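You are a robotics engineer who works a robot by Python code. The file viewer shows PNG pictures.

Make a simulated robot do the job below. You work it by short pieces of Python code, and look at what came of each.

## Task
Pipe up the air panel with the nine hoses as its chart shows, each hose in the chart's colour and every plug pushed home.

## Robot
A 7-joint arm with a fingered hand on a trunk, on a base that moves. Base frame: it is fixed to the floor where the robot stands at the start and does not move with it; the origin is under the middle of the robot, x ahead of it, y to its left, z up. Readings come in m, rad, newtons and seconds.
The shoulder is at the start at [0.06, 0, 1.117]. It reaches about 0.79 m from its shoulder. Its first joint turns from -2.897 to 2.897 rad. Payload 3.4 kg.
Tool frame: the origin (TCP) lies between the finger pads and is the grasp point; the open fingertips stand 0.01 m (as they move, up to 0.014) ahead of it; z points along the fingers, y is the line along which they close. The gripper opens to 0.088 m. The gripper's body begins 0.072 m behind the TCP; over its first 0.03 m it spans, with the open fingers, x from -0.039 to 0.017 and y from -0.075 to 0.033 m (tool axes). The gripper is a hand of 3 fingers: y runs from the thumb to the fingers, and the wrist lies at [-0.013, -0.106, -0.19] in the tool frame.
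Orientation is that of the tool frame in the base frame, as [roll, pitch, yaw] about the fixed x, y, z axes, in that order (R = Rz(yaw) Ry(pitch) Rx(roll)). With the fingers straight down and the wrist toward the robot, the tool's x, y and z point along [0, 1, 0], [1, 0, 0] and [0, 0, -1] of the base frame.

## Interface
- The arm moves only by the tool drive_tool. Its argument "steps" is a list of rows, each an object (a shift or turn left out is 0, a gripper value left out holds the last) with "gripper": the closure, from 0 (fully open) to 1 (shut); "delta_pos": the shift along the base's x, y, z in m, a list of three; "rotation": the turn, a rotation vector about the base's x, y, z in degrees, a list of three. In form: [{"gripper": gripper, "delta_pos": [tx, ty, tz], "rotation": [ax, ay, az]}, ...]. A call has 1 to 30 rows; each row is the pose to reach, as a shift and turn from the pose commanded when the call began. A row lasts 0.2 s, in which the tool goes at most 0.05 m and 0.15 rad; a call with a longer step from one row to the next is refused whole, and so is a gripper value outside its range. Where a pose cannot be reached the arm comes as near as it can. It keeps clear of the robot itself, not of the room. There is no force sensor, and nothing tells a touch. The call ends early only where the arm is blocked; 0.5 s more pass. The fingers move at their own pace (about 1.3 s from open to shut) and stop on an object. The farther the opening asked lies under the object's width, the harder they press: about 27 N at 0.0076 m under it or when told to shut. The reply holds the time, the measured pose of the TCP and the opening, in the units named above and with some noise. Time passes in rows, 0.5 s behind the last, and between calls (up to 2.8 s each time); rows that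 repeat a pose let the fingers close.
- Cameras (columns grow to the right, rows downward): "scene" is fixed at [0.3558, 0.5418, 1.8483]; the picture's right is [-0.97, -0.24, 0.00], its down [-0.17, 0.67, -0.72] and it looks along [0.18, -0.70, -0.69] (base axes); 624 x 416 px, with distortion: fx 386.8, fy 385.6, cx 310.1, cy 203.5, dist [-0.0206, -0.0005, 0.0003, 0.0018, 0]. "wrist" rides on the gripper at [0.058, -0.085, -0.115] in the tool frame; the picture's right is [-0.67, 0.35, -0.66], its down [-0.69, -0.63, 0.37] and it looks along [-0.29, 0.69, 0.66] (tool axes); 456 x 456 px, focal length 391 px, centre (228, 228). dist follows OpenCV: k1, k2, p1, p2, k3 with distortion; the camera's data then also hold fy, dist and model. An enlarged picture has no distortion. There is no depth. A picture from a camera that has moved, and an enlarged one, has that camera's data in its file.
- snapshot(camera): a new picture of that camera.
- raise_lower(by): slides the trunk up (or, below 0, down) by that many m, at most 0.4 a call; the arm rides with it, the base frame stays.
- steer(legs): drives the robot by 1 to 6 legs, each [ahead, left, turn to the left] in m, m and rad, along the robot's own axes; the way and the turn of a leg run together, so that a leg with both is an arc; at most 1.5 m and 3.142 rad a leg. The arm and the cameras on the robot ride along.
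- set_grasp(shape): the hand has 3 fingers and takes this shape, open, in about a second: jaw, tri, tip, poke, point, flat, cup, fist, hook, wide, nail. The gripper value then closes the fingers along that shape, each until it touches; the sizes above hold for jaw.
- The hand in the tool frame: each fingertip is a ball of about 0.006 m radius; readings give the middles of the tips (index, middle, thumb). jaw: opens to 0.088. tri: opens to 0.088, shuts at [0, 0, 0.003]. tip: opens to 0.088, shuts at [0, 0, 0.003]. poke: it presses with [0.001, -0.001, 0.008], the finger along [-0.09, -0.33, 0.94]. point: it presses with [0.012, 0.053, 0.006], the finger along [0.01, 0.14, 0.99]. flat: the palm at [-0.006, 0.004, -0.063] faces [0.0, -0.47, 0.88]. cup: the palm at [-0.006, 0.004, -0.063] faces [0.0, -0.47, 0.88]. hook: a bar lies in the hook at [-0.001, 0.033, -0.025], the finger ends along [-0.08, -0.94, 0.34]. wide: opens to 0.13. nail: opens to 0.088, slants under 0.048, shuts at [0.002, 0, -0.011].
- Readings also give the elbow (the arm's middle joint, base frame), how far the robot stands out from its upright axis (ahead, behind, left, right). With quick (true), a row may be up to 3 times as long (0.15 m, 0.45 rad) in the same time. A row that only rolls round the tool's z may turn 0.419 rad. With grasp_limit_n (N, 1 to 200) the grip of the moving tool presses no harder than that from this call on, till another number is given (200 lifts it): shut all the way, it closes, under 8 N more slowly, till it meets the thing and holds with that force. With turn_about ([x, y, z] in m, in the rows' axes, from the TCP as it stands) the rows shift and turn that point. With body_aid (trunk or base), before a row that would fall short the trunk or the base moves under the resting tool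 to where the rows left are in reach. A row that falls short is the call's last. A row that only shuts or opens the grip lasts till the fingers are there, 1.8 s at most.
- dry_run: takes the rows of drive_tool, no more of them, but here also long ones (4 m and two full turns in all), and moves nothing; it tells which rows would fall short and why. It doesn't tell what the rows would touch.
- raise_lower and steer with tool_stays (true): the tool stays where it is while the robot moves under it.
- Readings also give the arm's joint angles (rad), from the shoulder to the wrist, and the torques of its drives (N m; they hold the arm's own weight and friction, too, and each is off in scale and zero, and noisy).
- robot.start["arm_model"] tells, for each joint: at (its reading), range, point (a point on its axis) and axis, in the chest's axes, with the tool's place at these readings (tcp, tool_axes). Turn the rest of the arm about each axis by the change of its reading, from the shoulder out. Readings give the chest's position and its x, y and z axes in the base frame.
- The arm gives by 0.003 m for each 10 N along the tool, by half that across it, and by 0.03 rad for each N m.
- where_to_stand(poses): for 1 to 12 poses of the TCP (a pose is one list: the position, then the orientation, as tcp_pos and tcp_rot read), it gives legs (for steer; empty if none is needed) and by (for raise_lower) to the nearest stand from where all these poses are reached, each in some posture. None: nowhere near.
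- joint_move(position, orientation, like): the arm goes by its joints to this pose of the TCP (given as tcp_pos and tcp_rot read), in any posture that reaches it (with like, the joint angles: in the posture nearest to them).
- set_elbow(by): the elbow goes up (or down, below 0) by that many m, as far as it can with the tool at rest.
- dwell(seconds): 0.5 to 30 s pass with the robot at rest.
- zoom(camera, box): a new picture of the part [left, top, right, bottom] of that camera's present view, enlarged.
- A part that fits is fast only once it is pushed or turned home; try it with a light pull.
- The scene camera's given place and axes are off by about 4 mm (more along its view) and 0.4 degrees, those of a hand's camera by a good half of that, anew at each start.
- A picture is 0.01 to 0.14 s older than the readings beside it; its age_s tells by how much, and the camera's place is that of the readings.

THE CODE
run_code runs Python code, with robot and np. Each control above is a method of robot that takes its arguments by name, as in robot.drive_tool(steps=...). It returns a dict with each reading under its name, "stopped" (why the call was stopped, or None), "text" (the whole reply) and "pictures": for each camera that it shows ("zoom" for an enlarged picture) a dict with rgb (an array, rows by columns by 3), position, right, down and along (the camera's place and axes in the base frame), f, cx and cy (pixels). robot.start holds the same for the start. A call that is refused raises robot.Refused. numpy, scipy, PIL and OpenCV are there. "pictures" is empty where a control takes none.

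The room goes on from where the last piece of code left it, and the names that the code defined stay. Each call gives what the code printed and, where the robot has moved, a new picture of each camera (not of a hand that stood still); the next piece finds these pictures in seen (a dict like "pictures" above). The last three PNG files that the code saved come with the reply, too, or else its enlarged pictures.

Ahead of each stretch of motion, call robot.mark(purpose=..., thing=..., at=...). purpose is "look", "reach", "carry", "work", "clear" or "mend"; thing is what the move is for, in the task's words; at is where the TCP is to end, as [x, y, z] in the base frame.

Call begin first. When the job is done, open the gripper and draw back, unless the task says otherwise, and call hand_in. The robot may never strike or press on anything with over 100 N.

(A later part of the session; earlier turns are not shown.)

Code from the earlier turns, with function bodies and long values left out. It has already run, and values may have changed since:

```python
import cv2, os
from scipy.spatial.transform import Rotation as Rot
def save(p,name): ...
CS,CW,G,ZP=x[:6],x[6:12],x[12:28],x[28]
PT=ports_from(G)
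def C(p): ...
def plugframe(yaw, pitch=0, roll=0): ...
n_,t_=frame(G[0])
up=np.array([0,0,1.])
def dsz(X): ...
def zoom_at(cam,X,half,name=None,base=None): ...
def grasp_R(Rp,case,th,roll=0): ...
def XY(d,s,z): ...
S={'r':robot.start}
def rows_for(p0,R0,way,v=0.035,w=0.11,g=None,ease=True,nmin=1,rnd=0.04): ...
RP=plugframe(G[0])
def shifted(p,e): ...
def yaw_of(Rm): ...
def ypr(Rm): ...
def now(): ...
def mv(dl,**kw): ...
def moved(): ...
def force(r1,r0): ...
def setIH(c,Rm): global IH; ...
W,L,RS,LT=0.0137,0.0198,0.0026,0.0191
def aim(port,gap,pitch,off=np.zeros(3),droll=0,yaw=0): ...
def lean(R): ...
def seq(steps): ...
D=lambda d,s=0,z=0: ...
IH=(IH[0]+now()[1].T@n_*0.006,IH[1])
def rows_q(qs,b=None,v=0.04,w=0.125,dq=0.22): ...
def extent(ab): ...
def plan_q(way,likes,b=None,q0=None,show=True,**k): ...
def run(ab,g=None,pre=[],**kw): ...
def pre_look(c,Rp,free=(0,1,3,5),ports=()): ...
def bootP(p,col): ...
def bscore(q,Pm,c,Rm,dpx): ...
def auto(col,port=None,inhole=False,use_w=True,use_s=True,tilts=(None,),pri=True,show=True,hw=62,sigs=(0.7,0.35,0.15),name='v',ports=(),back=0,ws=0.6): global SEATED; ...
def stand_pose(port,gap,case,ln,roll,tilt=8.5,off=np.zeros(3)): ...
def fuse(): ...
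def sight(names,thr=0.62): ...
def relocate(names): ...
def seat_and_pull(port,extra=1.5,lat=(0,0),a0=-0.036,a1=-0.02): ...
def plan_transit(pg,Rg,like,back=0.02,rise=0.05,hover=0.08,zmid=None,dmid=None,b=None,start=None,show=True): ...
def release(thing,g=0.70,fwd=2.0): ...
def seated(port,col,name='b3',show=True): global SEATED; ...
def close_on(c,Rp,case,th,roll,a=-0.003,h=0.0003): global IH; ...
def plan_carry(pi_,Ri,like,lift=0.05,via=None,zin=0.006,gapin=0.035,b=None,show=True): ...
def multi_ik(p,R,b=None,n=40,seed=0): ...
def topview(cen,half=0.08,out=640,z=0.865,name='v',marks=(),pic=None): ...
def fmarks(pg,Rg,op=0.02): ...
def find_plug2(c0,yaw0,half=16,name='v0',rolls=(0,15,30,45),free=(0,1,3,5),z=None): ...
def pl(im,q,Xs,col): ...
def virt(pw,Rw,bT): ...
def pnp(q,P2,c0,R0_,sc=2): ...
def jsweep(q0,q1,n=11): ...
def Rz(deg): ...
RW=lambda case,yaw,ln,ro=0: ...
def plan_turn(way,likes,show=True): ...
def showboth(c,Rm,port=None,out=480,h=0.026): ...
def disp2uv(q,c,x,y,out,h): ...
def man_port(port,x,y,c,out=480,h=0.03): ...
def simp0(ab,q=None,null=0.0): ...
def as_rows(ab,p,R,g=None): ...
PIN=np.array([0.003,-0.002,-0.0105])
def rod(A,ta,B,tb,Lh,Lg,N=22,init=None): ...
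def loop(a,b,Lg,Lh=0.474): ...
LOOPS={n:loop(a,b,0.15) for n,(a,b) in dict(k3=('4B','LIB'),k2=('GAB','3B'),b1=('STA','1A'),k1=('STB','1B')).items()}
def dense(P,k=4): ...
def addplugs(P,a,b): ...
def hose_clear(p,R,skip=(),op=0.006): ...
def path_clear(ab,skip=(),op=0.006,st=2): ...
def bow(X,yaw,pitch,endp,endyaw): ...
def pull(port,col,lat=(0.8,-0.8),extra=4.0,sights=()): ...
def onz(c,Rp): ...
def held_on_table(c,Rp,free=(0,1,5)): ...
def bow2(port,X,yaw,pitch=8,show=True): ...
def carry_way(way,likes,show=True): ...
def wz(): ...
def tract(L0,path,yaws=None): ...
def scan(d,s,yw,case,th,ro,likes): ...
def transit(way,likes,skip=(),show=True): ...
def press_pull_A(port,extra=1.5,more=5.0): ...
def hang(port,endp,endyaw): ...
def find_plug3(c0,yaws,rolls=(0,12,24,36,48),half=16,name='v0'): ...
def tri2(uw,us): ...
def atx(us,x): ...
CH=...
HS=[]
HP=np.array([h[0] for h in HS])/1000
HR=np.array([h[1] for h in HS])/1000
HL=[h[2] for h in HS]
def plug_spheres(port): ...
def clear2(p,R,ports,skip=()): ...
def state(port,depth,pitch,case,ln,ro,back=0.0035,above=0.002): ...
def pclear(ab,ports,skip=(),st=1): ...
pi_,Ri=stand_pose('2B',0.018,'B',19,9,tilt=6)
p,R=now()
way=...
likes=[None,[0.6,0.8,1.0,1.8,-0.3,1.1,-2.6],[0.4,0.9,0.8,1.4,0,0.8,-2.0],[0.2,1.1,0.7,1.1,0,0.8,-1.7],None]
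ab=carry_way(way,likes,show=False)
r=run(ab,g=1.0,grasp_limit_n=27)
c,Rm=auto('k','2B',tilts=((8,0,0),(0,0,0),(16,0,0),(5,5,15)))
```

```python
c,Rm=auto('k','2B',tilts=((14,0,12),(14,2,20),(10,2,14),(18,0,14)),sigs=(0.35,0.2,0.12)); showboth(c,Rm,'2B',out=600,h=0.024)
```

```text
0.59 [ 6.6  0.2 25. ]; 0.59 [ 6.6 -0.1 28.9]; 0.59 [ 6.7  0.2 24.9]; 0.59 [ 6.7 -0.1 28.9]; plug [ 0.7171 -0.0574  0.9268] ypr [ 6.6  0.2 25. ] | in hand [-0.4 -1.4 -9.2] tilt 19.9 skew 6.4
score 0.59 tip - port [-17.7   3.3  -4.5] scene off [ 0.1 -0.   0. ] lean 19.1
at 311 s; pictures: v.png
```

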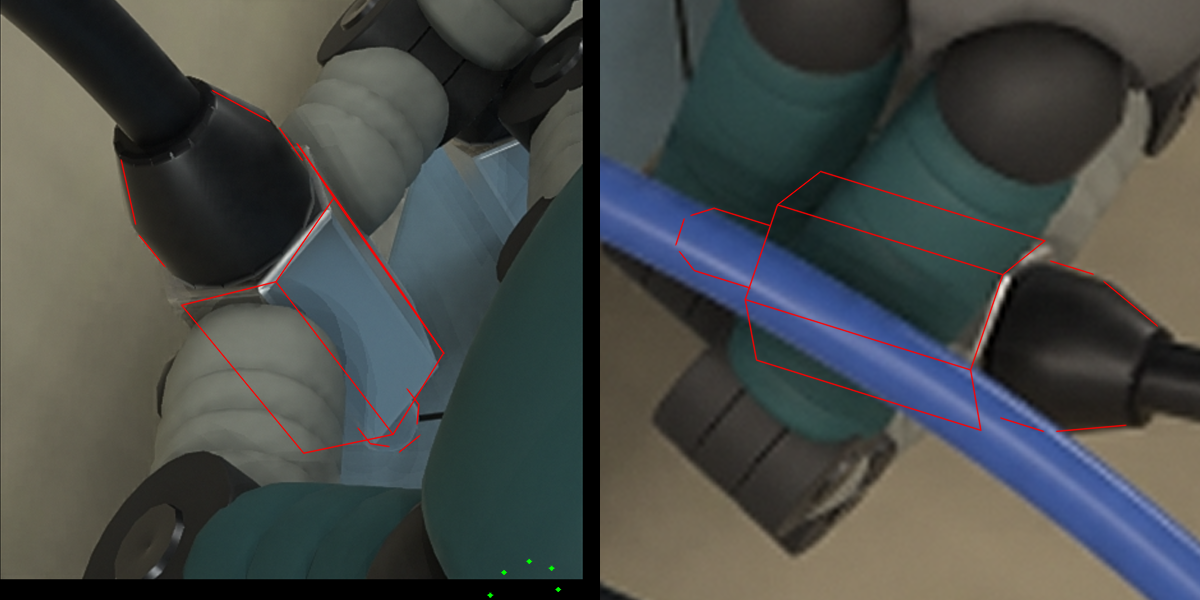

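```python
p,R=now(); pw=zoom_at('wrist',p+R@IH[0],52); S['pw']=pw
im=np.asarray(pw['rgb']).astype(np.float32); im=np.clip((im-30)*1.7,0,255).astype(np.uint8); save(cv2.resize(im,None,fx=2,fy=2,interpolation=cv2.INTER_CUBIC),'v')
```

```text
at 314 s; pictures: v.png
```

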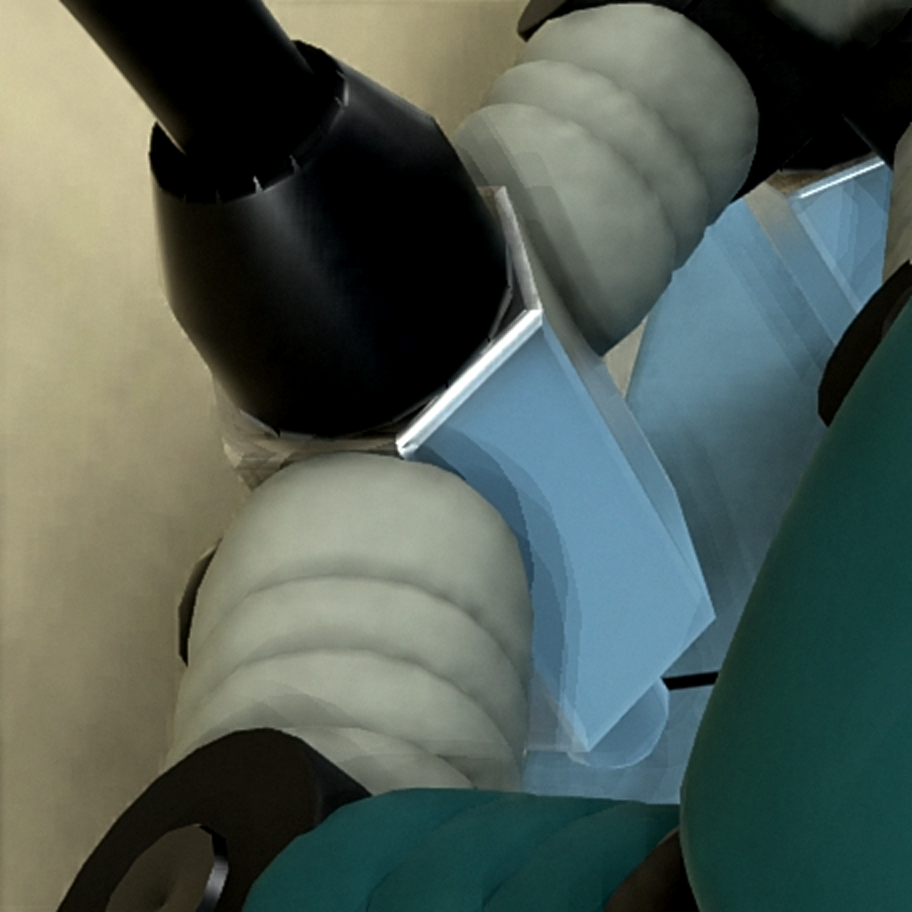

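```python
p,R=now(); c0=p+R@IH[0]; R00=plugframe(G[0]+np.radians(3),0,np.radians(36))
cc,RR=pnp(C(shifted(pw,S['e'])),[(0,'B',504,187),(1,'B',543,313),(2,'B',401,452),(3,'B',228,458),(0,'F',676,490),(1,'F',714,618),(2,'F',587,752)],c0,R00)
setIH(cc,RR); print('tip',dsz(cc+RR[:,0]*LT-PT['2B'])*1000)
S['ps']=zoom_at('scene',cc,16); S['o']=np.zeros(3); showboth(cc,RR,'2B',out=500,h=0.024)
pi_,Ri=aim('2B',0.0035,0,yaw=0); print(dsz(pi_),lean(Ri),clear2(pi_,Ri,('1A','1B','3B'),('k4',)))
```

```text
res [ 0.2  0.6 -0.3  0.1 -0.1  0.3 -0.2 -0.9 -0.8 -0.1  0.5 -0.1  0.6  0.1 -0.1 -0.4  0.1  0.   0.2 -0. ]
plug [ 0.7171 -0.0583  0.9271] ypr [ 4.9 -3.9 36.4] | in hand [-0.5 -2.3 -9.6] tilt 23.7 skew 4.1
tip [-17.7197   1.8668  -5.603 ]
[ 0.7347 -0.0551  0.9229] 23.6 {'1A': (np.float64(1.5), 'mid2'), '1B': (np.float64(5.3), 'idx1'), '3B': (np.float64(1.6), 'th1'), 'hose': (np.float64(0.7), 'idx2:b1'), 'face': np.float64(11.5)}
at 317 s; pictures: v.png
```

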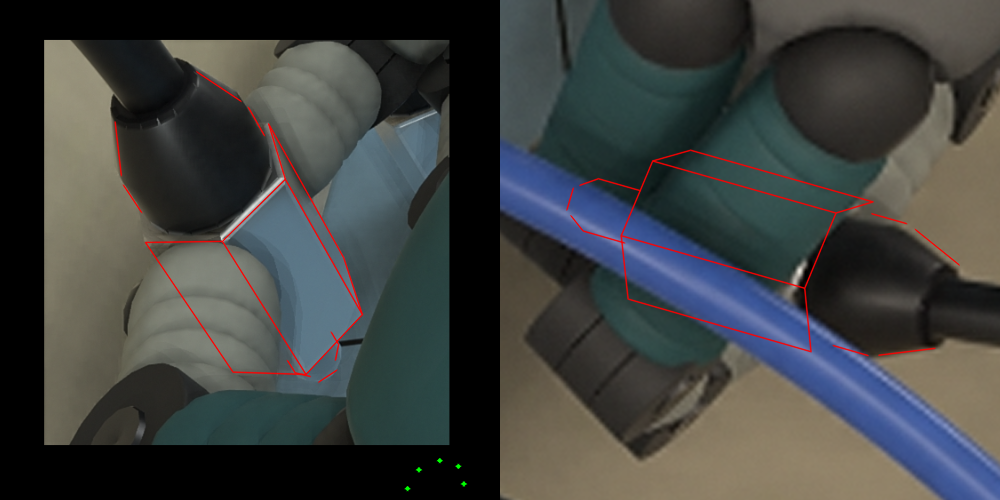

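```python
IH_PNP=(IH[0].copy(),IH[1].copy())
c,Rm=auto('k','2B',tilts=(None,(27,5,0)),sigs=(0.3,0.18,0.12),name='v1')
y_=ypr(Rm)
if -14<y_[1]<2 and -2<y_[0]<12:
    pi_,Ri=aim('2B',0.0035,min(y_[1]+3,0),yaw=1.5); print(dsz(pi_),lean(Ri),clear2(pi_,Ri,('1A','1B','3B'),('k4',)))
    rows,ab=rows_for(*now(),[(pi_-n_*0.006,Ri),(pi_,Ri)],v=0.007,w=0.05,rnd=0.005)
    r=run(ab); FREE=r; relocate(['2A','3A'])
    c,Rm=auto('k','2B',tilts=(None,),sigs=(0.3,0.18,0.12)); showboth(c,Rm,'2B',out=520,h=0.026)
```

```text
plug [ 0.718  -0.0573  0.9266] ypr [ 6.2 -7.8 34.4] | in hand [-1.2 -1.4 -8.6] tilt 27.7 skew 4.7
score 0.61 tip - port [-16.9   3.3  -7.4] scene off [0.1 0.  0. ] lean 19.1
[ 0.7336 -0.0565  0.9249] 22.7 {'1A': (np.float64(2.9), 'mid2'), '1B': (np.float64(7.9), 'idx1'), '3B': (np.float64(1.5), 'th1'), 'hose': (np.float64(1.5), 'idx2:b1'), 'face': np.float64(12.3)}
t 323.9 stopped None tcp dsz [ 0.7348 -0.0573  0.9271] open 0.0071 q [0.33, 1.253, 0.895, 1.037, -0.044, 0.628, -1.707] tq [-0.56, -13.26, 4.24, -3.79, 0.3, -0.15, 0.04]
  err mm [ 0.8 -1.2  1.8] [ 1.2 -0.8  2.2] deg [ 0.  -0.3 -0.1]
2A 0.0 [5.5 5.3] | 
stand shift [0.2 0.2 0.2] [ 0.4  0.1  0.3  0.   0.   0.  -0.4 -0.2 -0.3]
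plug [ 0.7318 -0.0603  0.9345] ypr [ 8.6 -8.2 31.2] | in hand [-0.7 -1.7 -8.4] tilt 32.6 skew 11.0
score 0.43 tip - port [-3.2  1.1  0.4] scene off [0.2 0.1 0. ] lean 22.9
at 324 s; pictures: scene, wrist, v1.png, v.png
```

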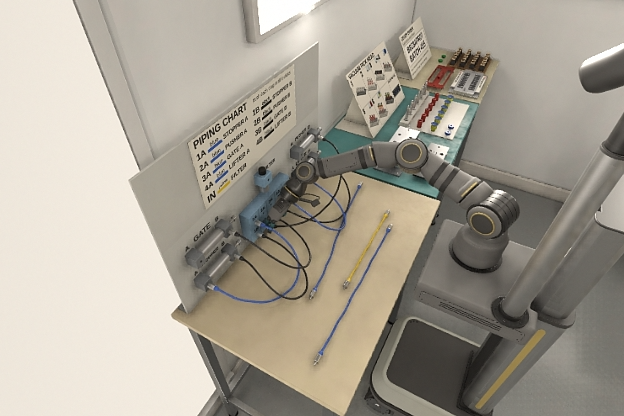

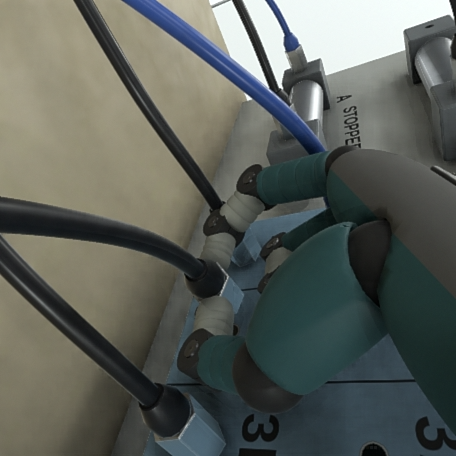

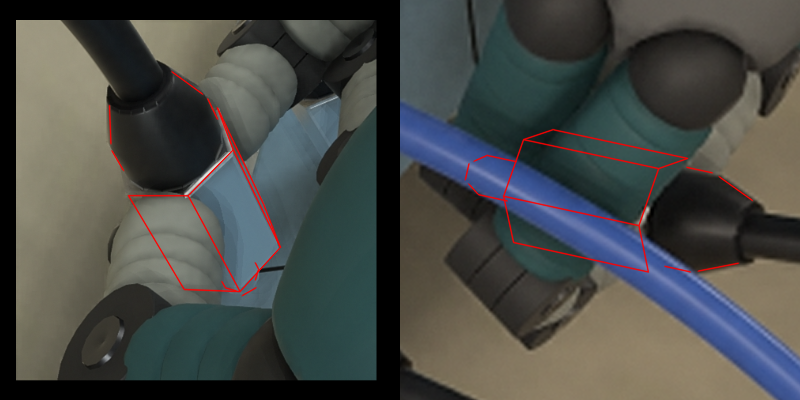

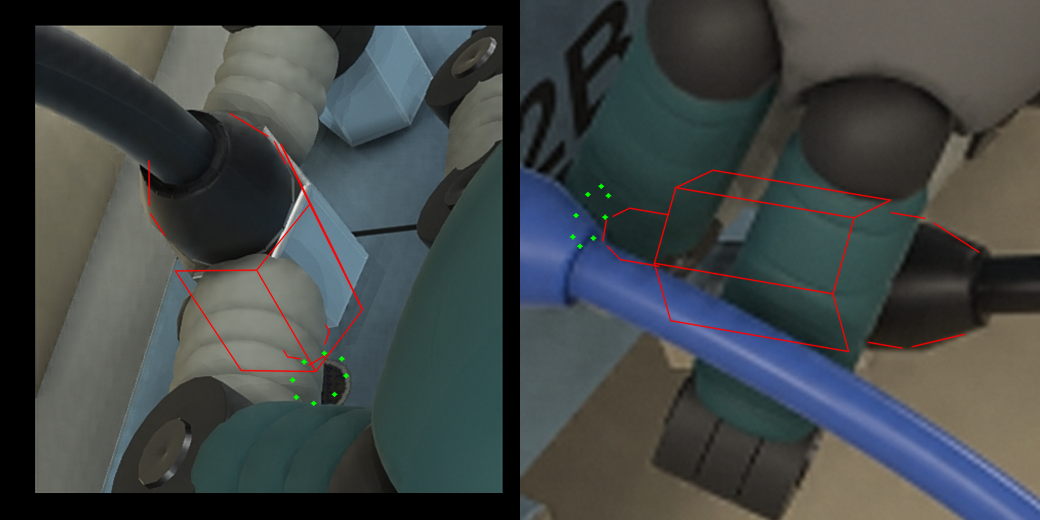

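```python
c,Rm=auto('k','2B',tilts=((30,22,0),(24,26,0),(30,22,12),(36,20,5)),sigs=(0.5,0.25,0.12),pri=False); showboth(c,Rm,'2B',out=520,h=0.026)
im=np.asarray(S['pw']['rgb']).astype(np.float32); im=np.clip((im-25)*1.7,0,255).astype(np.uint8); save(cv2.resize(im,None,fx=2,fy=2,interpolation=cv2.INTER_CUBIC),'v1')
```

```text
0.6 [21.7 -7.  21.3]; 0.6 [21.7 -6.9 21.3]; 0.6 [21.7 -6.9 21.3]; 0.6 [21.7 -7.  21.3]; plug [ 0.7317 -0.0572  0.9345] ypr [21.7 -7.  21.3] | in hand [-0.2  1.3 -8.1] tilt 34.1 skew 24.0
score 0.6 tip - port [-4.5  8.4  0.7] scene off [-0.   0.1 -0.1] lean 22.9
at 324 s; pictures: v.png, v1.png
```

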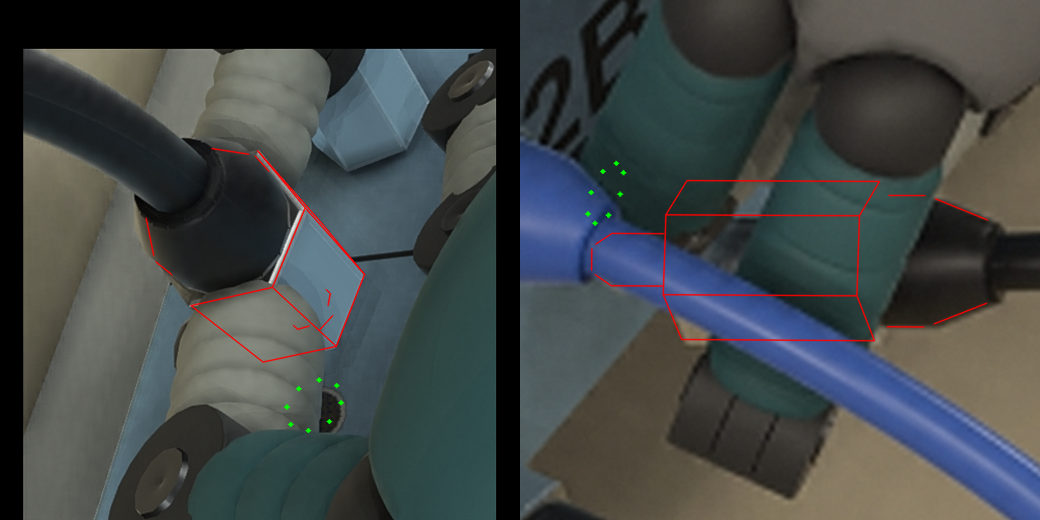

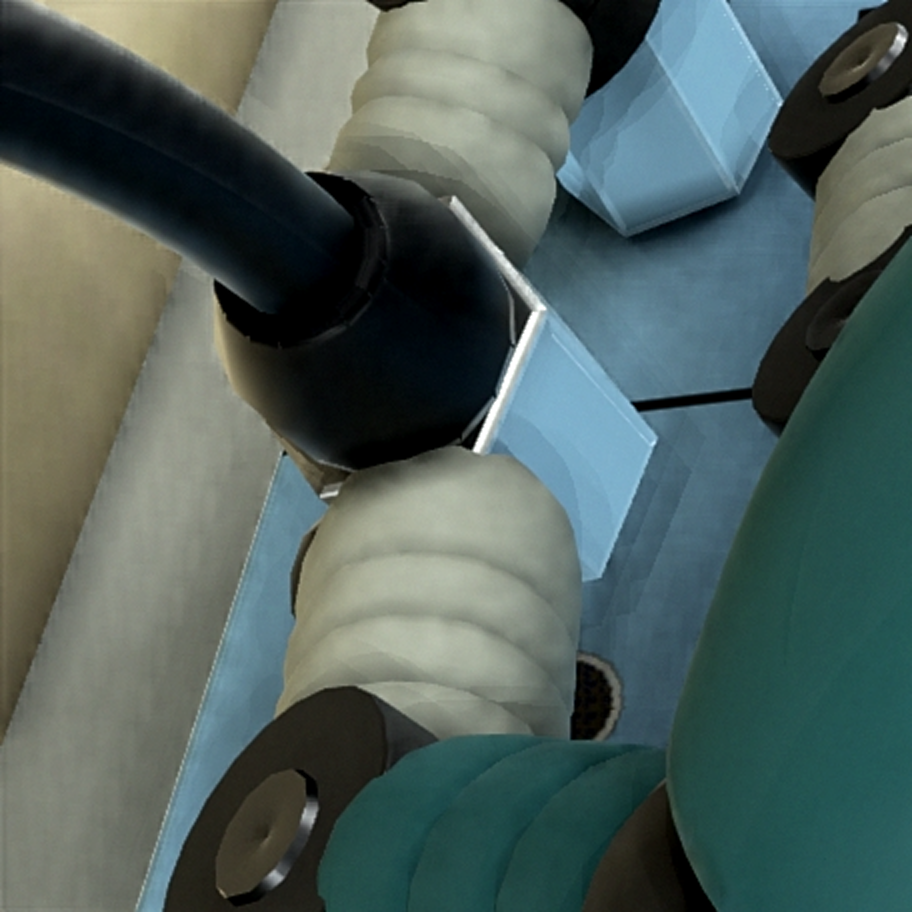

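```python
import inspect
w=robot.snapshot(camera='wrist')['pictures']['wrist']; sc=robot.snapshot(camera='scene')['pictures']['scene']
from PIL import Image
Image.fromarray(np.asarray(w['rgb']).astype(np.uint8)).resize((912,912),Image.LANCZOS).save('w.png')
Image.fromarray(np.asarray(sc['rgb']).astype(np.uint8)).resize((1248,832),Image.LANCZOS).save('s.png')
p,R=now(); c=p+R@IH[0]; Rm=R@IH[1]
print(dsz(p),lean(R),ypr(Rm),dsz(c+Rm[:,0]*LT-PT['2B'])*1000, IH[0]*1000)
showboth(c,Rm,'2B')
print(clear2(p,R,('1A','1B','3B'),('k4',)))
print('PIN',PIN)
```

```text
[ 0.7345 -0.0576  0.9269] 22.9 [21.7 -7.  21.3] [-4.4631  8.3426  0.7826] [-0.2118  1.3489 -8.051 ]
{'1A': (np.float64(3.4), 'idx2'), '1B': (np.float64(9.6), 'idx1'), '3B': (np.float64(1.0), 'th0'), 'hose': (np.float64(2.2), 'idx2:b1'), 'face': np.float64(11.4)}
PIN [ 0.003  -0.002  -0.0105]
at 324 s; pictures: w.png, s.png, v.png
```

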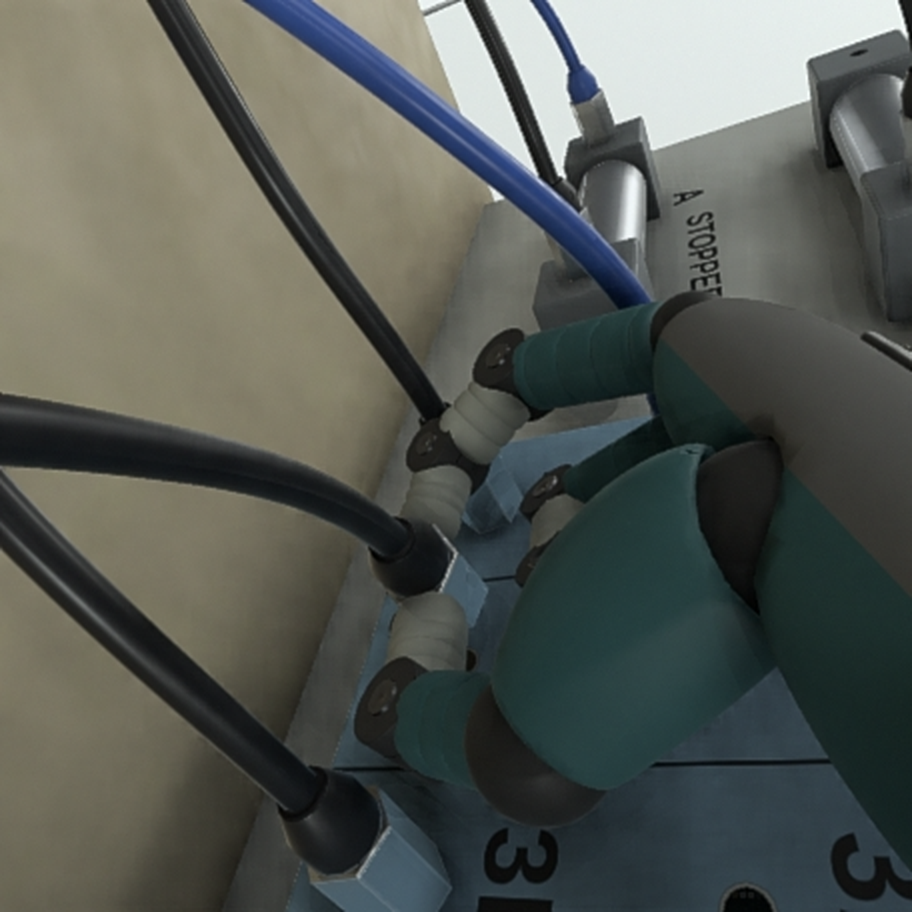

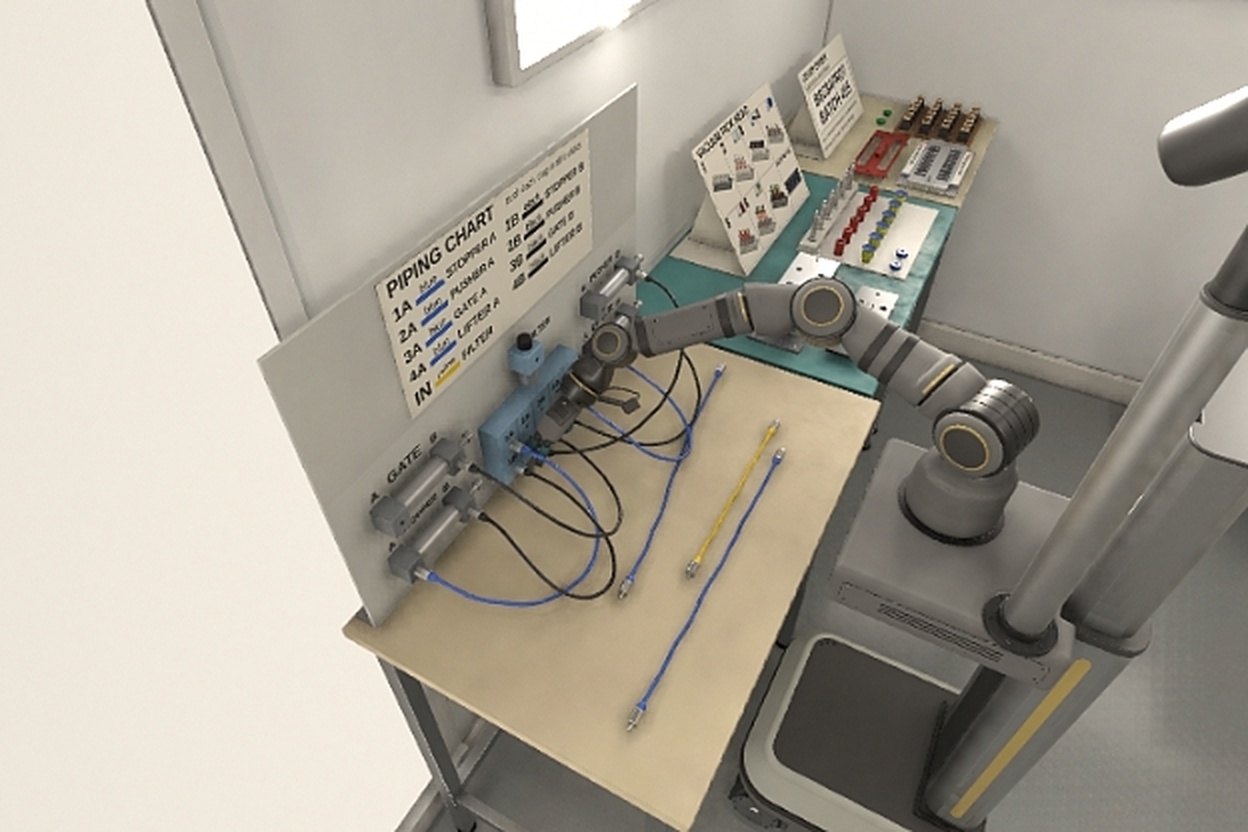

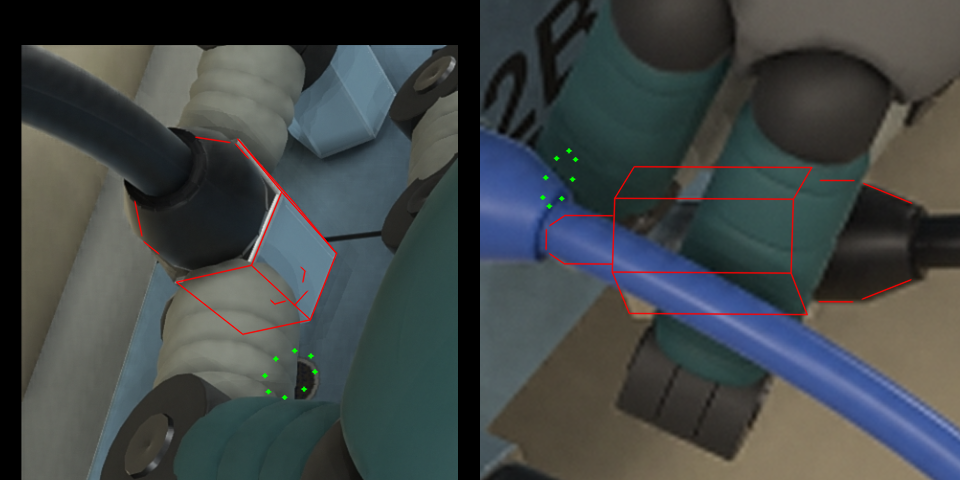

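```python
print(sorted(set(HL))); 
for l in sorted(set(HL)):
    m=np.array([x==l for x in HL]); print(l,np.round(HP[m][0]*1000,1),np.round(HP[m][-1]*1000,1),np.round(HR[m].max()*1000,1))
print(S['r']['fingertips'],S['r']['opening'])
p,R=now(); TIPV=IH[0]+IH[1][:,0]*LT
def cand(dep,yw,dl,ro,lat=(0,0)):
    dR=Rot.from_rotvec(up*np.radians(yw)).as_matrix()@Rot.from_rotvec(t_*np.radians(-dl)).as_matrix()@Rot.from_rotvec(n_*np.radians(ro)).as_matrix()
    R2=dR@R; return PT['2B']+n_*dep/1000+t_*lat[0]/1000+up*lat[1]/1000-R2@TIPV,R2
for dep in (0,5):
  for yw in (0,-5,-10,-15,-21):
    for dl in (0,6):
      best=None
      for ro in range(-12,13,2):
        p2,R2=cand(dep,yw,dl,ro); o=clear2(p2,R2,('1A','1B','3B'),('k4',)); m=min(o['1A'][0],o['1B'][0],o['3B'][0],o['face'])
        if best is None or m>best[0]: best=(m,ro,o,ypr(R2@IH[1]))
      print(dep,yw,dl,best[1],{k:(float(v[0]),v[1]) if k!='face' else float(v) for k,v in best[2].items()},best[3])
```

```text
['cam0', 'idx0', 'idx1', 'idx2', 'mid0', 'mid1', 'mid2', 'palmA0', 'palmB0', 'th0', 'th1', 'th2']
cam0 [  61.  -92. -122.] [  10.  -85. -150.] 16.0
idx0 [  3.    9.  -10.5] [  2.   24.  -12.5] 6.0
idx1 [  2.   24.  -12.5] [  3.4  40.  -27.5] 6.8
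idx2 [  3.4  40.  -27.5] [  3.8  36.  -60. ] 7.3
mid0 [ -7.  -2. -48.] [ -9.  -1. -30.] 6.0
mid1 [ -9.  -1. -30.] [-11.  24. -27.] 6.8
mid2 [-11.  24. -27.] [-12.5  36.  -60. ] 7.3
palmA0 [  4.  32. -66.] [  2. -25. -95.] 15.0
palmB0 [-13.  32. -66.] [-14. -25. -95.] 15.0
th0 [  2.5 -13.  -11.5] [  0.  -29.6 -14. ] 7.8
th1 [  0.  -29.6 -14. ] [ -3. -38. -46.] 9.0
th2 [ -3. -38. -46.] [ -3. -33. -75.] 12.0
[[0.0035, 0.0084, -0.0095], [-0.007, -0.0009, -0.049], [0.0004, -0.0122, -0.012]] 0.0071
0 0 0 -12 {'1A': (-1.4, 'mid2'), '1B': (7.8, 'idx1'), '3B': (-1.1, 'th0'), 'hose': (1.4, 'idx2:b1'), 'face': 7.0} [ 19.9 -11.3   9.9]
0 0 6 -12 {'1A': (-0.8, 'mid2'), '1B': (6.2, 'idx1'), '3B': (-2.8, 'th0'), 'hose': (2.2, 'palmA0:b1'), 'face': 9.4} [19.6 -5.6  7.9]
0 -5 0 -8 {'1A': (0.4, 'mid2'), '1B': (8.6, 'idx1'), '3B': (-1.4, 'th0'), 'hose': (1.4, 'idx2:b1'), 'face': 5.6} [15.6 -9.9 13.7]
0 -5 6 -10 {'1A': (-1.7, 'mid2'), '1B': (5.3, 'idx1'), '3B': (-1.6, 'th0'), 'hose': (0.1, 'palmA0:b1'), 'face': 8.0} [15.  -4.9  9.8]
0 -10 0 -4 {'1A': (0.0, 'idx2'), '1B': (9.5, 'idx1'), '3B': (-1.1, 'th0'), 'hose': (2.6, 'idx2:b1'), 'face': 4.4} [11.2 -8.5 17.5]
0 -10 6 -6 {'1A': (-0.1, 'mid2'), '1B': (6.3, 'idx1'), '3B': (-1.3, 'th0'), 'hose': (-0.4, 'idx2:b1'), 'face': 6.8} [10.7 -3.6 13.5]
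0 -15 0 2 {'1A': (1.0, 'idx2'), '1B': (11.4, 'idx1'), '3B': (0.2, 'th0'), 'hose': (3.8, 'th1:k2'), 'face': 3.7} [ 6.9 -6.3 23.2]
0 -15 6 0 {'1A': (1.3, 'idx2'), '1B': (8.3, 'idx1'), '3B': (0.2, 'th0'), 'hose': (1.1, 'idx2:b1'), 'face': 6.1} [ 6.5 -1.4 19.1]
0 -21 0 10 {'1A': (3.1, 'idx2'), '1B': (13.4, 'idx1'), '3B': (3.3, 'th1'), 'hose': (3.3, 'th1:k2'), 'face': 3.6} [ 1.5 -3.2 30.6]
0 -21 6 10 {'1A': (3.6, 'idx2'), '1B': (11.5, 'idx1'), '3B': (3.1, 'th1'), 'hose': (2.3, 'th1:k2'), 'face': 6.3} [ 1.5  2.3 28.3]
5 0 0 -12 {'1A': (-2.1, 'mid2'), '1B': (7.2, 'idx1'), '3B': (-1.4, 'th0'), 'hose': (1.9, 'idx2:b1'), 'face': 2.0} [ 19.9 -11.3   9.9]
5 0 6 -12 {'1A': (-1.6, 'mid2'), '1B': (5.0, 'idx1'), '3B': (-3.3, 'th0'), 'hose': (2.1, 'palmA0:b1'), 'face': 4.4} [19.6 -5.6  7.9]
5 -5 0 -10 {'1A': (-2.1, 'idx2'), '1B': (7.1, 'idx1'), '3B': (-1.3, 'th0'), 'hose': (1.6, 'idx2:b1'), 'face': 0.5} [ 15.2 -10.6  11.8]
5 -5 6 -10 {'1A': (-2.8, 'mid2'), '1B': (4.9, 'idx1'), '3B': (-2.9, 'th0'), 'hose': (0.1, 'palmA0:b1'), 'face': 3.0} [15.  -4.9  9.8]
5 -10 0 -4 {'1A': (-1.3, 'idx2'), '1B': (9.3, 'idx1'), '3B': (-2.3, 'th0'), 'hose': (4.8, 'idx2:b1'), 'face': -0.6} [11.2 -8.5 17.5]
5 -10 6 -6 {'1A': (-1.1, 'mid2'), '1B': (6.1, 'idx1'), '3B': (-2.3, 'th0'), 'hose': (0.1, 'palmA0:b1'), 'face': 1.8} [10.7 -3.6 13.5]
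5 -15 0 2 {'1A': (0.1, 'idx2'), '1B': (11.1, 'idx1'), '3B': (-0.9, 'th0'), 'hose': (5.9, 'th1:k2'), 'face': -1.3} [ 6.9 -6.3 23.2]
5 -15 6 0 {'1A': (-0.5, 'idx2'), '1B': (8.2, 'idx1'), '3B': (-1.0, 'th0'), 'hose': (2.3, 'idx2:b1'), 'face': 1.1} [ 6.5 -1.4 19.1]
5 -21 0 12 {'1A': (3.7, 'idx2'), '1B': (14.0, 'idx1'), '3B': (1.1, 'th1'), 'hose': (2.6, 'th1:k2'), 'face': -1.1} [ 1.6 -2.5 32.4]
5 -21 6 10 {'1A': (2.7, 'idx2'), '1B': (11.3, 'idx1'), '3B': (1.1, 'th1'), 'hose': (2.3, 'th1:k2'), 'face': 1.3} [ 1.5  2.3 28.3]
at 324 s; pictures: none, as the robot has not moved
```

```python
print({k:np.round(dsz(v),3) for k,v in PT.items() if k.startswith(('PU','LI','GA','ST'))})
p2,R2=cand(-2.5,-11,5,-1)
rows,ab=rows_for(p,R,[(p2,R2)],v=0.006,w=0.06); print(len(rows))
for a in ab: 
    o=clear2(*a,('1A','1B','3B'),('k4',)); print({k:(float(v[0]),v[1]) if k!='face' else float(v) for k,v in o.items()})
robot.mark(purpose='carry',thing='black hose plug to 2B',at=[float(a) for a in p2])
r=run(ab+[ab[-1]])
print(force(r,FREE),r['fingertips'])
relocate(['3A','2A']); res_=auto('black','2B',tilts=((34,24,0),(34,30,0),(34,16,0)))
```

```text
{'STA': array([0.754, 0.217, 0.946]), 'STB': array([0.754, 0.097, 0.946]), 'GAA': array([0.754, 0.217, 1.051]), 'GAB': array([0.754, 0.097, 1.051]), 'LIA': array([ 0.754, -0.302,  0.946]), 'LIB': array([ 0.754, -0.422,  0.946]), 'PUA': array([ 0.754, -0.302,  1.051]), 'PUB': array([ 0.754, -0.422,  1.051])}
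6
{'1A': (3.5, 'idx2'), '1B': (9.5, 'idx1'), '3B': (0.7, 'th0'), 'hose': (2.3, 'idx2:b1'), 'face': 11.2}
{'1A': (3.6, 'idx2'), '1B': (9.4, 'idx1'), '3B': (0.0, 'th0'), 'hose': (2.7, 'idx2:b1'), 'face': 10.8}
{'1A': (3.9, 'idx2'), '1B': (9.4, 'idx1'), '3B': (-0.6, 'th0'), 'hose': (2.7, 'idx2:b1'), 'face': 10.3}
{'1A': (3.9, 'idx2'), '1B': (9.3, 'idx1'), '3B': (-1.0, 'th0'), 'hose': (2.9, 'idx2:b1'), 'face': 9.8}
{'1A': (3.9, 'idx2'), '1B': (9.3, 'idx1'), '3B': (-1.3, 'th0'), 'hose': (2.6, 'th0:k2'), 'face': 9.3}
{'1A': (3.9, 'idx2'), '1B': (9.3, 'idx1'), '3B': (-1.3, 'th0'), 'hose': (2.2, 'th0:k2'), 'face': 9.1}
t 325.9 stopped None tcp dsz [ 0.7368 -0.063   0.9241] open 0.0071 q [0.358, 1.129, 0.827, 1.285, -0.031, 0.284, -1.585] tq [-0.56, -13.11, 4.07, -3.43, 0.22, -0.34, 0.06]
  err mm [ 0.6 -1.1 -0.8] [ 1.   0.1 -0.8] deg [ 0.  -0.  -0.2]
[ 1.1  0.5 -1.2] [[0.0029, 0.0082, -0.0101], [-0.007, -0.0009, -0.049], [0.0031, -0.0129, -0.0121]]
3A 0.84 [-1.4 -0.9] | 2A 0.47 [0.9 3.3] | 
stand shift [0.1 1.3 0.7] [ 0.6 -0.6  0.5  1.7  1.  -0.  -0.4  0.4 -0.4  0.2  1. ]
0.7 [-12.3  -1.1  32.2]; 0.7 [-12.3  -1.1  32.3]; 0.66 [-12.8  -1.1  30.2]; plug [ 0.7334 -0.0645  0.9326] ypr [-12.3  -1.1  32.2] | in hand [-1.4 -1.3 -8.2] tilt 28.9 skew 2.1
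score 0.7 tip - port [ -1.6 -10.1   0.9] scene off [ 0.3 -0.   0.2] lean 28.6
at 326 s; pictures: scene, wrist, v.png
```

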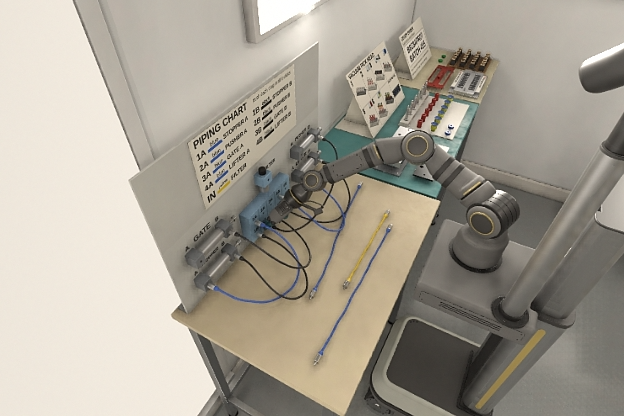

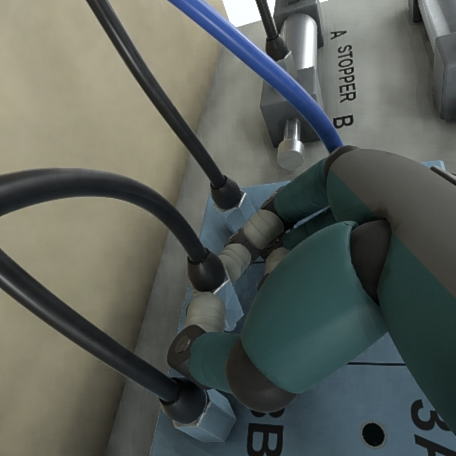

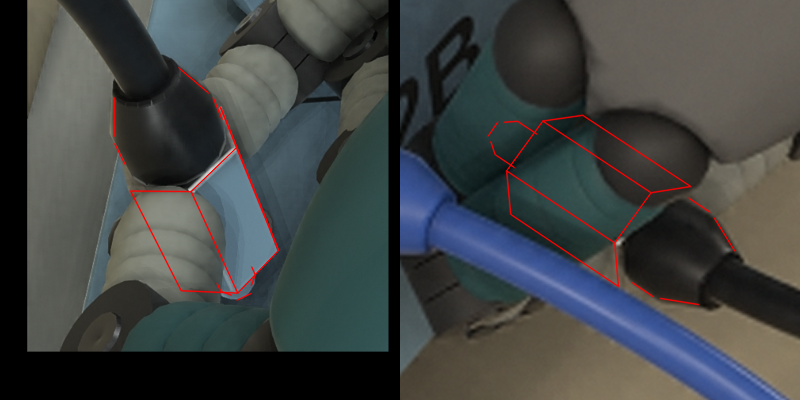

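```python
p,R=now(); TIPV=IH[0]+IH[1][:,0]*LT
print(clear2(p,R,('1A','1B','3B'),('k4',)))
for dep in (0,9):
  for yw in (0,4,8,12):
    for dl in (0,3):
      best=None
      for ro in range(-12,13,2):
        p2,R2=cand(dep,yw,dl,ro); o=clear2(p2,R2,('1A','1B','3B'),('k4',)); m=min(o['1A'][0],o['1B'][0],o['3B'][0])
        if best is None or m>best[0]: best=(m,ro,o,ypr(R2@IH[1]))
      print(dep,yw,dl,best[1],{k:(float(v[0]),v[1]) if k!='face' else float(v) for k,v in best[2].items()},best[3])
showboth(p+R@IH[0],R@IH[1],'2B')
```

```text
{'1A': (np.float64(3.4), 'idx2'), '1B': (np.float64(9.0), 'idx1'), '3B': (np.float64(-1.3), 'th0'), 'hose': (np.float64(2.6), 'th0:k2'), 'face': np.float64(8.4)}
0 0 0 12 {'1A': (-0.6, 'idx2'), '1B': (7.7, 'idx0'), '3B': (5.2, 'th1'), 'hose': (1.9, 'idx2:b1'), 'face': 6.7} [-11.8  -3.6  44. ]
0 0 3 12 {'1A': (1.1, 'idx2'), '1B': (7.1, 'idx0'), '3B': (4.8, 'th1'), 'hose': (1.5, 'idx2:b1'), 'face': 8.2} [-11.8  -0.7  44.6]
0 4 0 12 {'1A': (1.9, 'idx2'), '1B': (8.8, 'idx0'), '3B': (2.4, 'th1'), 'hose': (3.4, 'idx2:b1'), 'face': 8.0} [-7.8 -3.6 44. ]
0 4 3 8 {'1A': (2.5, 'idx2'), '1B': (6.3, 'idx1'), '3B': (2.9, 'th1'), 'hose': (1.7, 'idx2:b1'), 'face': 9.6} [-8.   0.2 40.7]
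0 8 0 4 {'1A': (2.7, 'idx2'), '1B': (6.1, 'idx1'), '3B': (2.0, 'th1'), 'hose': (1.1, 'idx2:b1'), 'face': 9.9} [-4.2 -1.9 36.2]
0 8 3 2 {'1A': (2.1, 'mid2'), '1B': (4.6, 'idx1'), '3B': (1.9, 'th1'), 'hose': (0.6, 'idx2:b1'), 'face': 11.3} [-4.2  1.4 34.8]
0 12 0 0 {'1A': (1.9, 'mid2'), '1B': (5.7, 'idx1'), '3B': (0.9, 'th1'), 'hose': (1.4, 'idx2:b1'), 'face': 11.7} [-0.3 -1.1 32.2]
0 12 3 -2 {'1A': (1.6, 'mid2'), '1B': (4.4, 'idx1'), '3B': (0.8, 'th1'), 'hose': (0.9, 'idx2:b1'), 'face': 13.1} [-0.3  2.3 30.9]
9 0 0 12 {'1A': (-2.5, 'idx2'), '1B': (7.4, 'idx0'), '3B': (2.8, 'th1'), 'hose': (6.6, 'idx2:b1'), 'face': -2.3} [-11.8  -3.6  44. ]
9 0 3 12 {'1A': (-1.4, 'idx2'), '1B': (6.9, 'idx0'), '3B': (2.0, 'th1'), 'hose': (4.0, 'cam0:b3'), 'face': -0.8} [-11.8  -0.7  44.6]
9 4 0 12 {'1A': (-0.1, 'idx2'), '1B': (8.5, 'idx0'), '3B': (0.2, 'th1'), 'hose': (6.8, 'cam0:b3'), 'face': -1.0} [-7.8 -3.6 44. ]
9 4 3 10 {'1A': (0.2, 'idx2'), '1B': (7.1, 'idx1'), '3B': (0.1, 'th1'), 'hose': (3.1, 'cam0:b3'), 'face': 0.6} [-7.9 -0.3 42.7]
9 8 0 6 {'1A': (-0.0, 'idx2'), '1B': (6.8, 'idx1'), '3B': (-0.2, 'th1'), 'hose': (3.8, 'idx2:b1'), 'face': 0.7} [-4.1 -2.4 38.1]
9 8 3 2 {'1A': (0.3, 'mid2'), '1B': (4.0, 'idx1'), '3B': (0.3, 'th1'), 'hose': (0.6, 'idx2:b1'), 'face': 2.3} [-4.2  1.4 34.8]
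9 12 0 0 {'1A': (0.1, 'mid2'), '1B': (4.8, 'idx1'), '3B': (-0.4, 'th1'), 'hose': (1.6, 'idx2:b1'), 'face': 2.7} [-0.3 -1.1 32.2]
9 12 3 -2 {'1A': (-1.0, 'mid2'), '1B': (2.9, 'idx1'), '3B': (-0.6, 'th1'), 'hose': (1.4, 'idx2:b1'), 'face': 4.1} [-0.3  2.3 30.9]
at 326 s; pictures: v.png
```

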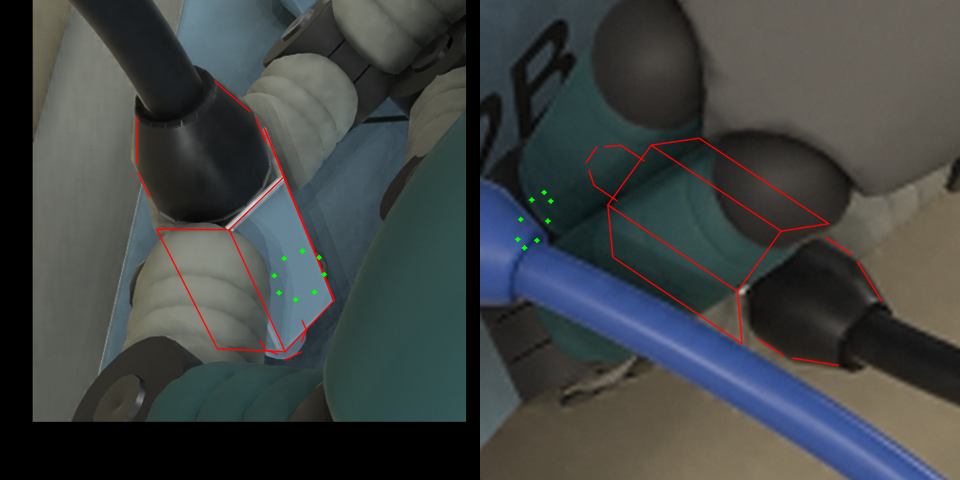

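```python
p2,R2=cand(-2.0,6,1.5,5,lat=(0,0.3))
rows,ab=rows_for(p,R,[(p2,R2)],v=0.005,w=0.05); print(len(rows), clear2(p2,R2,('1A','1B','3B'),('k4',)))
robot.mark(purpose='carry',thing='black hose plug to 2B',at=[float(a) for a in p2])
r=run(ab+[ab[-1]])
print(force(r,FREE),r['fingertips'])
relocate(['3A']); res_=auto('black','2B',tilts=((29,2,0),(31,12,0),(34,24,-10)))
```

```text
5 {'1A': (np.float64(3.2), 'idx2'), '1B': (np.float64(6.1), 'idx1'), '3B': (np.float64(3.3), 'th1'), 'hose': (np.float64(0.4), 'idx2:b1'), 'face': np.float64(11.7)}
t 327.2 stopped None tcp dsz [ 0.7366 -0.0533  0.9246] open 0.0076 q [0.44, 1.267, 0.986, 1.225, -0.051, 0.382, -1.754] tq [0.13, -12.56, 5.3, -2.57, 0.16, -0.2, 0.01]
  err mm [0.7 0.5 0.6] [0.8 0.6 0.1] deg [-0.1  0.1  0.2]
[-2.1 -0.7  1.5] [[0.0029, 0.0082, -0.0101], [-0.007, -0.0009, -0.049], [0.0024, -0.0131, -0.0117]]

stand shift [ 0.   0.  -0.2] [ 0.1  0.  -0.3  0.   0.   0.  -0.1 -0.   0.4]
0.64 [-4.5 -1.3 37.5]; 0.64 [-4.5 -1.3 37.6]; 0.64 [-4.5 -1.3 37.6]; plug [ 0.7333 -0.0563  0.9327] ypr [-4.5 -1.3 37.5] | in hand [-1.4 -1.6 -8.7] tilt 29.8 skew 3.3
score 0.64 tip - port [-1.4  0.7  0.8] scene off [-0. -0.  0.] lean 29.3
at 327 s; pictures: scene, wrist, v.png
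```

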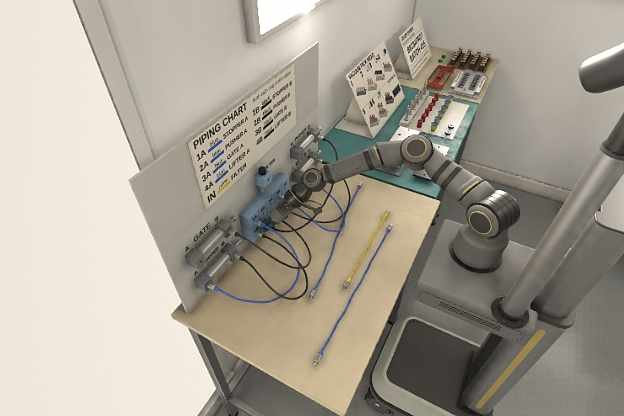

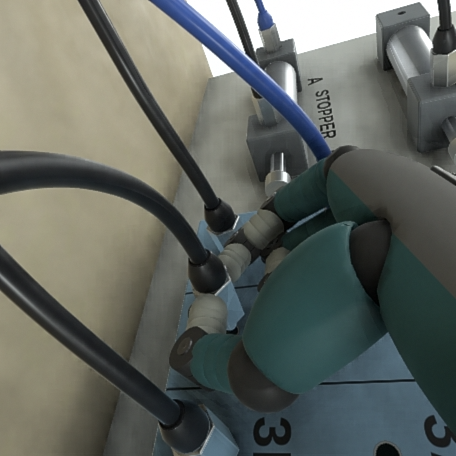

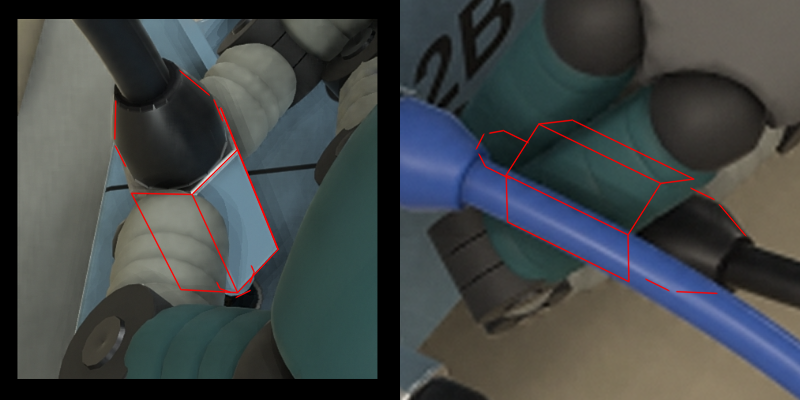

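```python
p,R=now(); showboth(p+R@IH[0],R@IH[1],'2B',out=600,h=0.024)
```

```text
at 327 s; pictures: v.png
```

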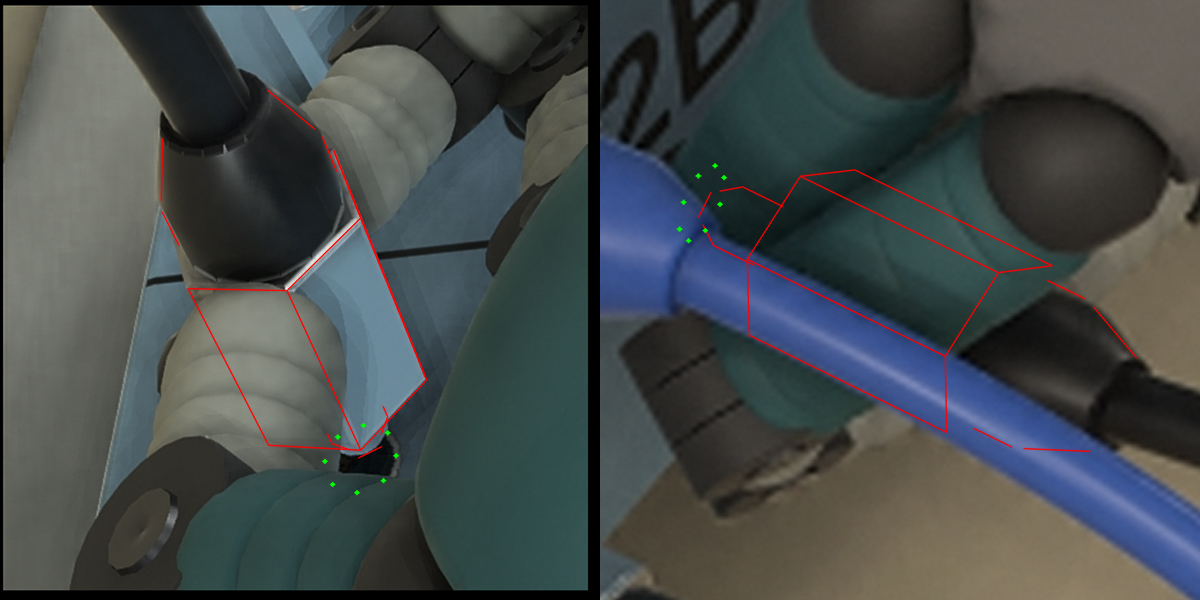

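```python
FREE=S['r']
robot.mark(purpose='work',thing='push black hose plug into 2B',at=[float(a) for a in now()[0]+n_*0.007])
r=mv([(1.0,-0.8,-0.6),(3.0,-0.9,-0.7),(5.0,-0.7,-0.7),(6.8,-0.6,-0.7)])
moved(); print(force(r,FREE),r['fingertips'])
relocate(['3A']); res_=auto('black','2B',tilts=((30,3,0),))
p,R=now(); showboth(p+R@IH[0],R@IH[1],'2B',out=500,h=0.024)
```

```text
t 328.5 stopped None tcp dsz [ 0.7408 -0.0537  0.924 ] open 0.0075 q [0.428, 1.281, 0.986, 1.194, -0.052, 0.396, -1.758] tq [-0.39, -13.27, 5.37, -3.88, 0.23, -0.62, -0.04]
moved fk [ 4.   0.3 -0.9] tcp [ 4.2 -0.5 -0.6]
[ 3.7  1.5 -0.5] [[0.0027, 0.0079, -0.0111], [-0.007, -0.0009, -0.049], [0.0024, -0.0131, -0.0117]]
3A 0.4 [-0.6 -0.1] | 
stand shift [ 0.5  0.4 -0.2] [ 0.8  0.3 -0.3  0.   0.   0.  -0.9 -0.4  0.4]
plug [ 0.7369 -0.0575  0.932 ] ypr [-7.4 -1.3 38.4] | in hand [-1.4 -1.9 -8.6] tilt 29.1 skew 0.5
score 0.63 tip - port [ 1.9 -1.5  0.1] scene off [-0.3 -0.  -0.1] lean 29.2
at 329 s; pictures: scene, wrist, v.png
```

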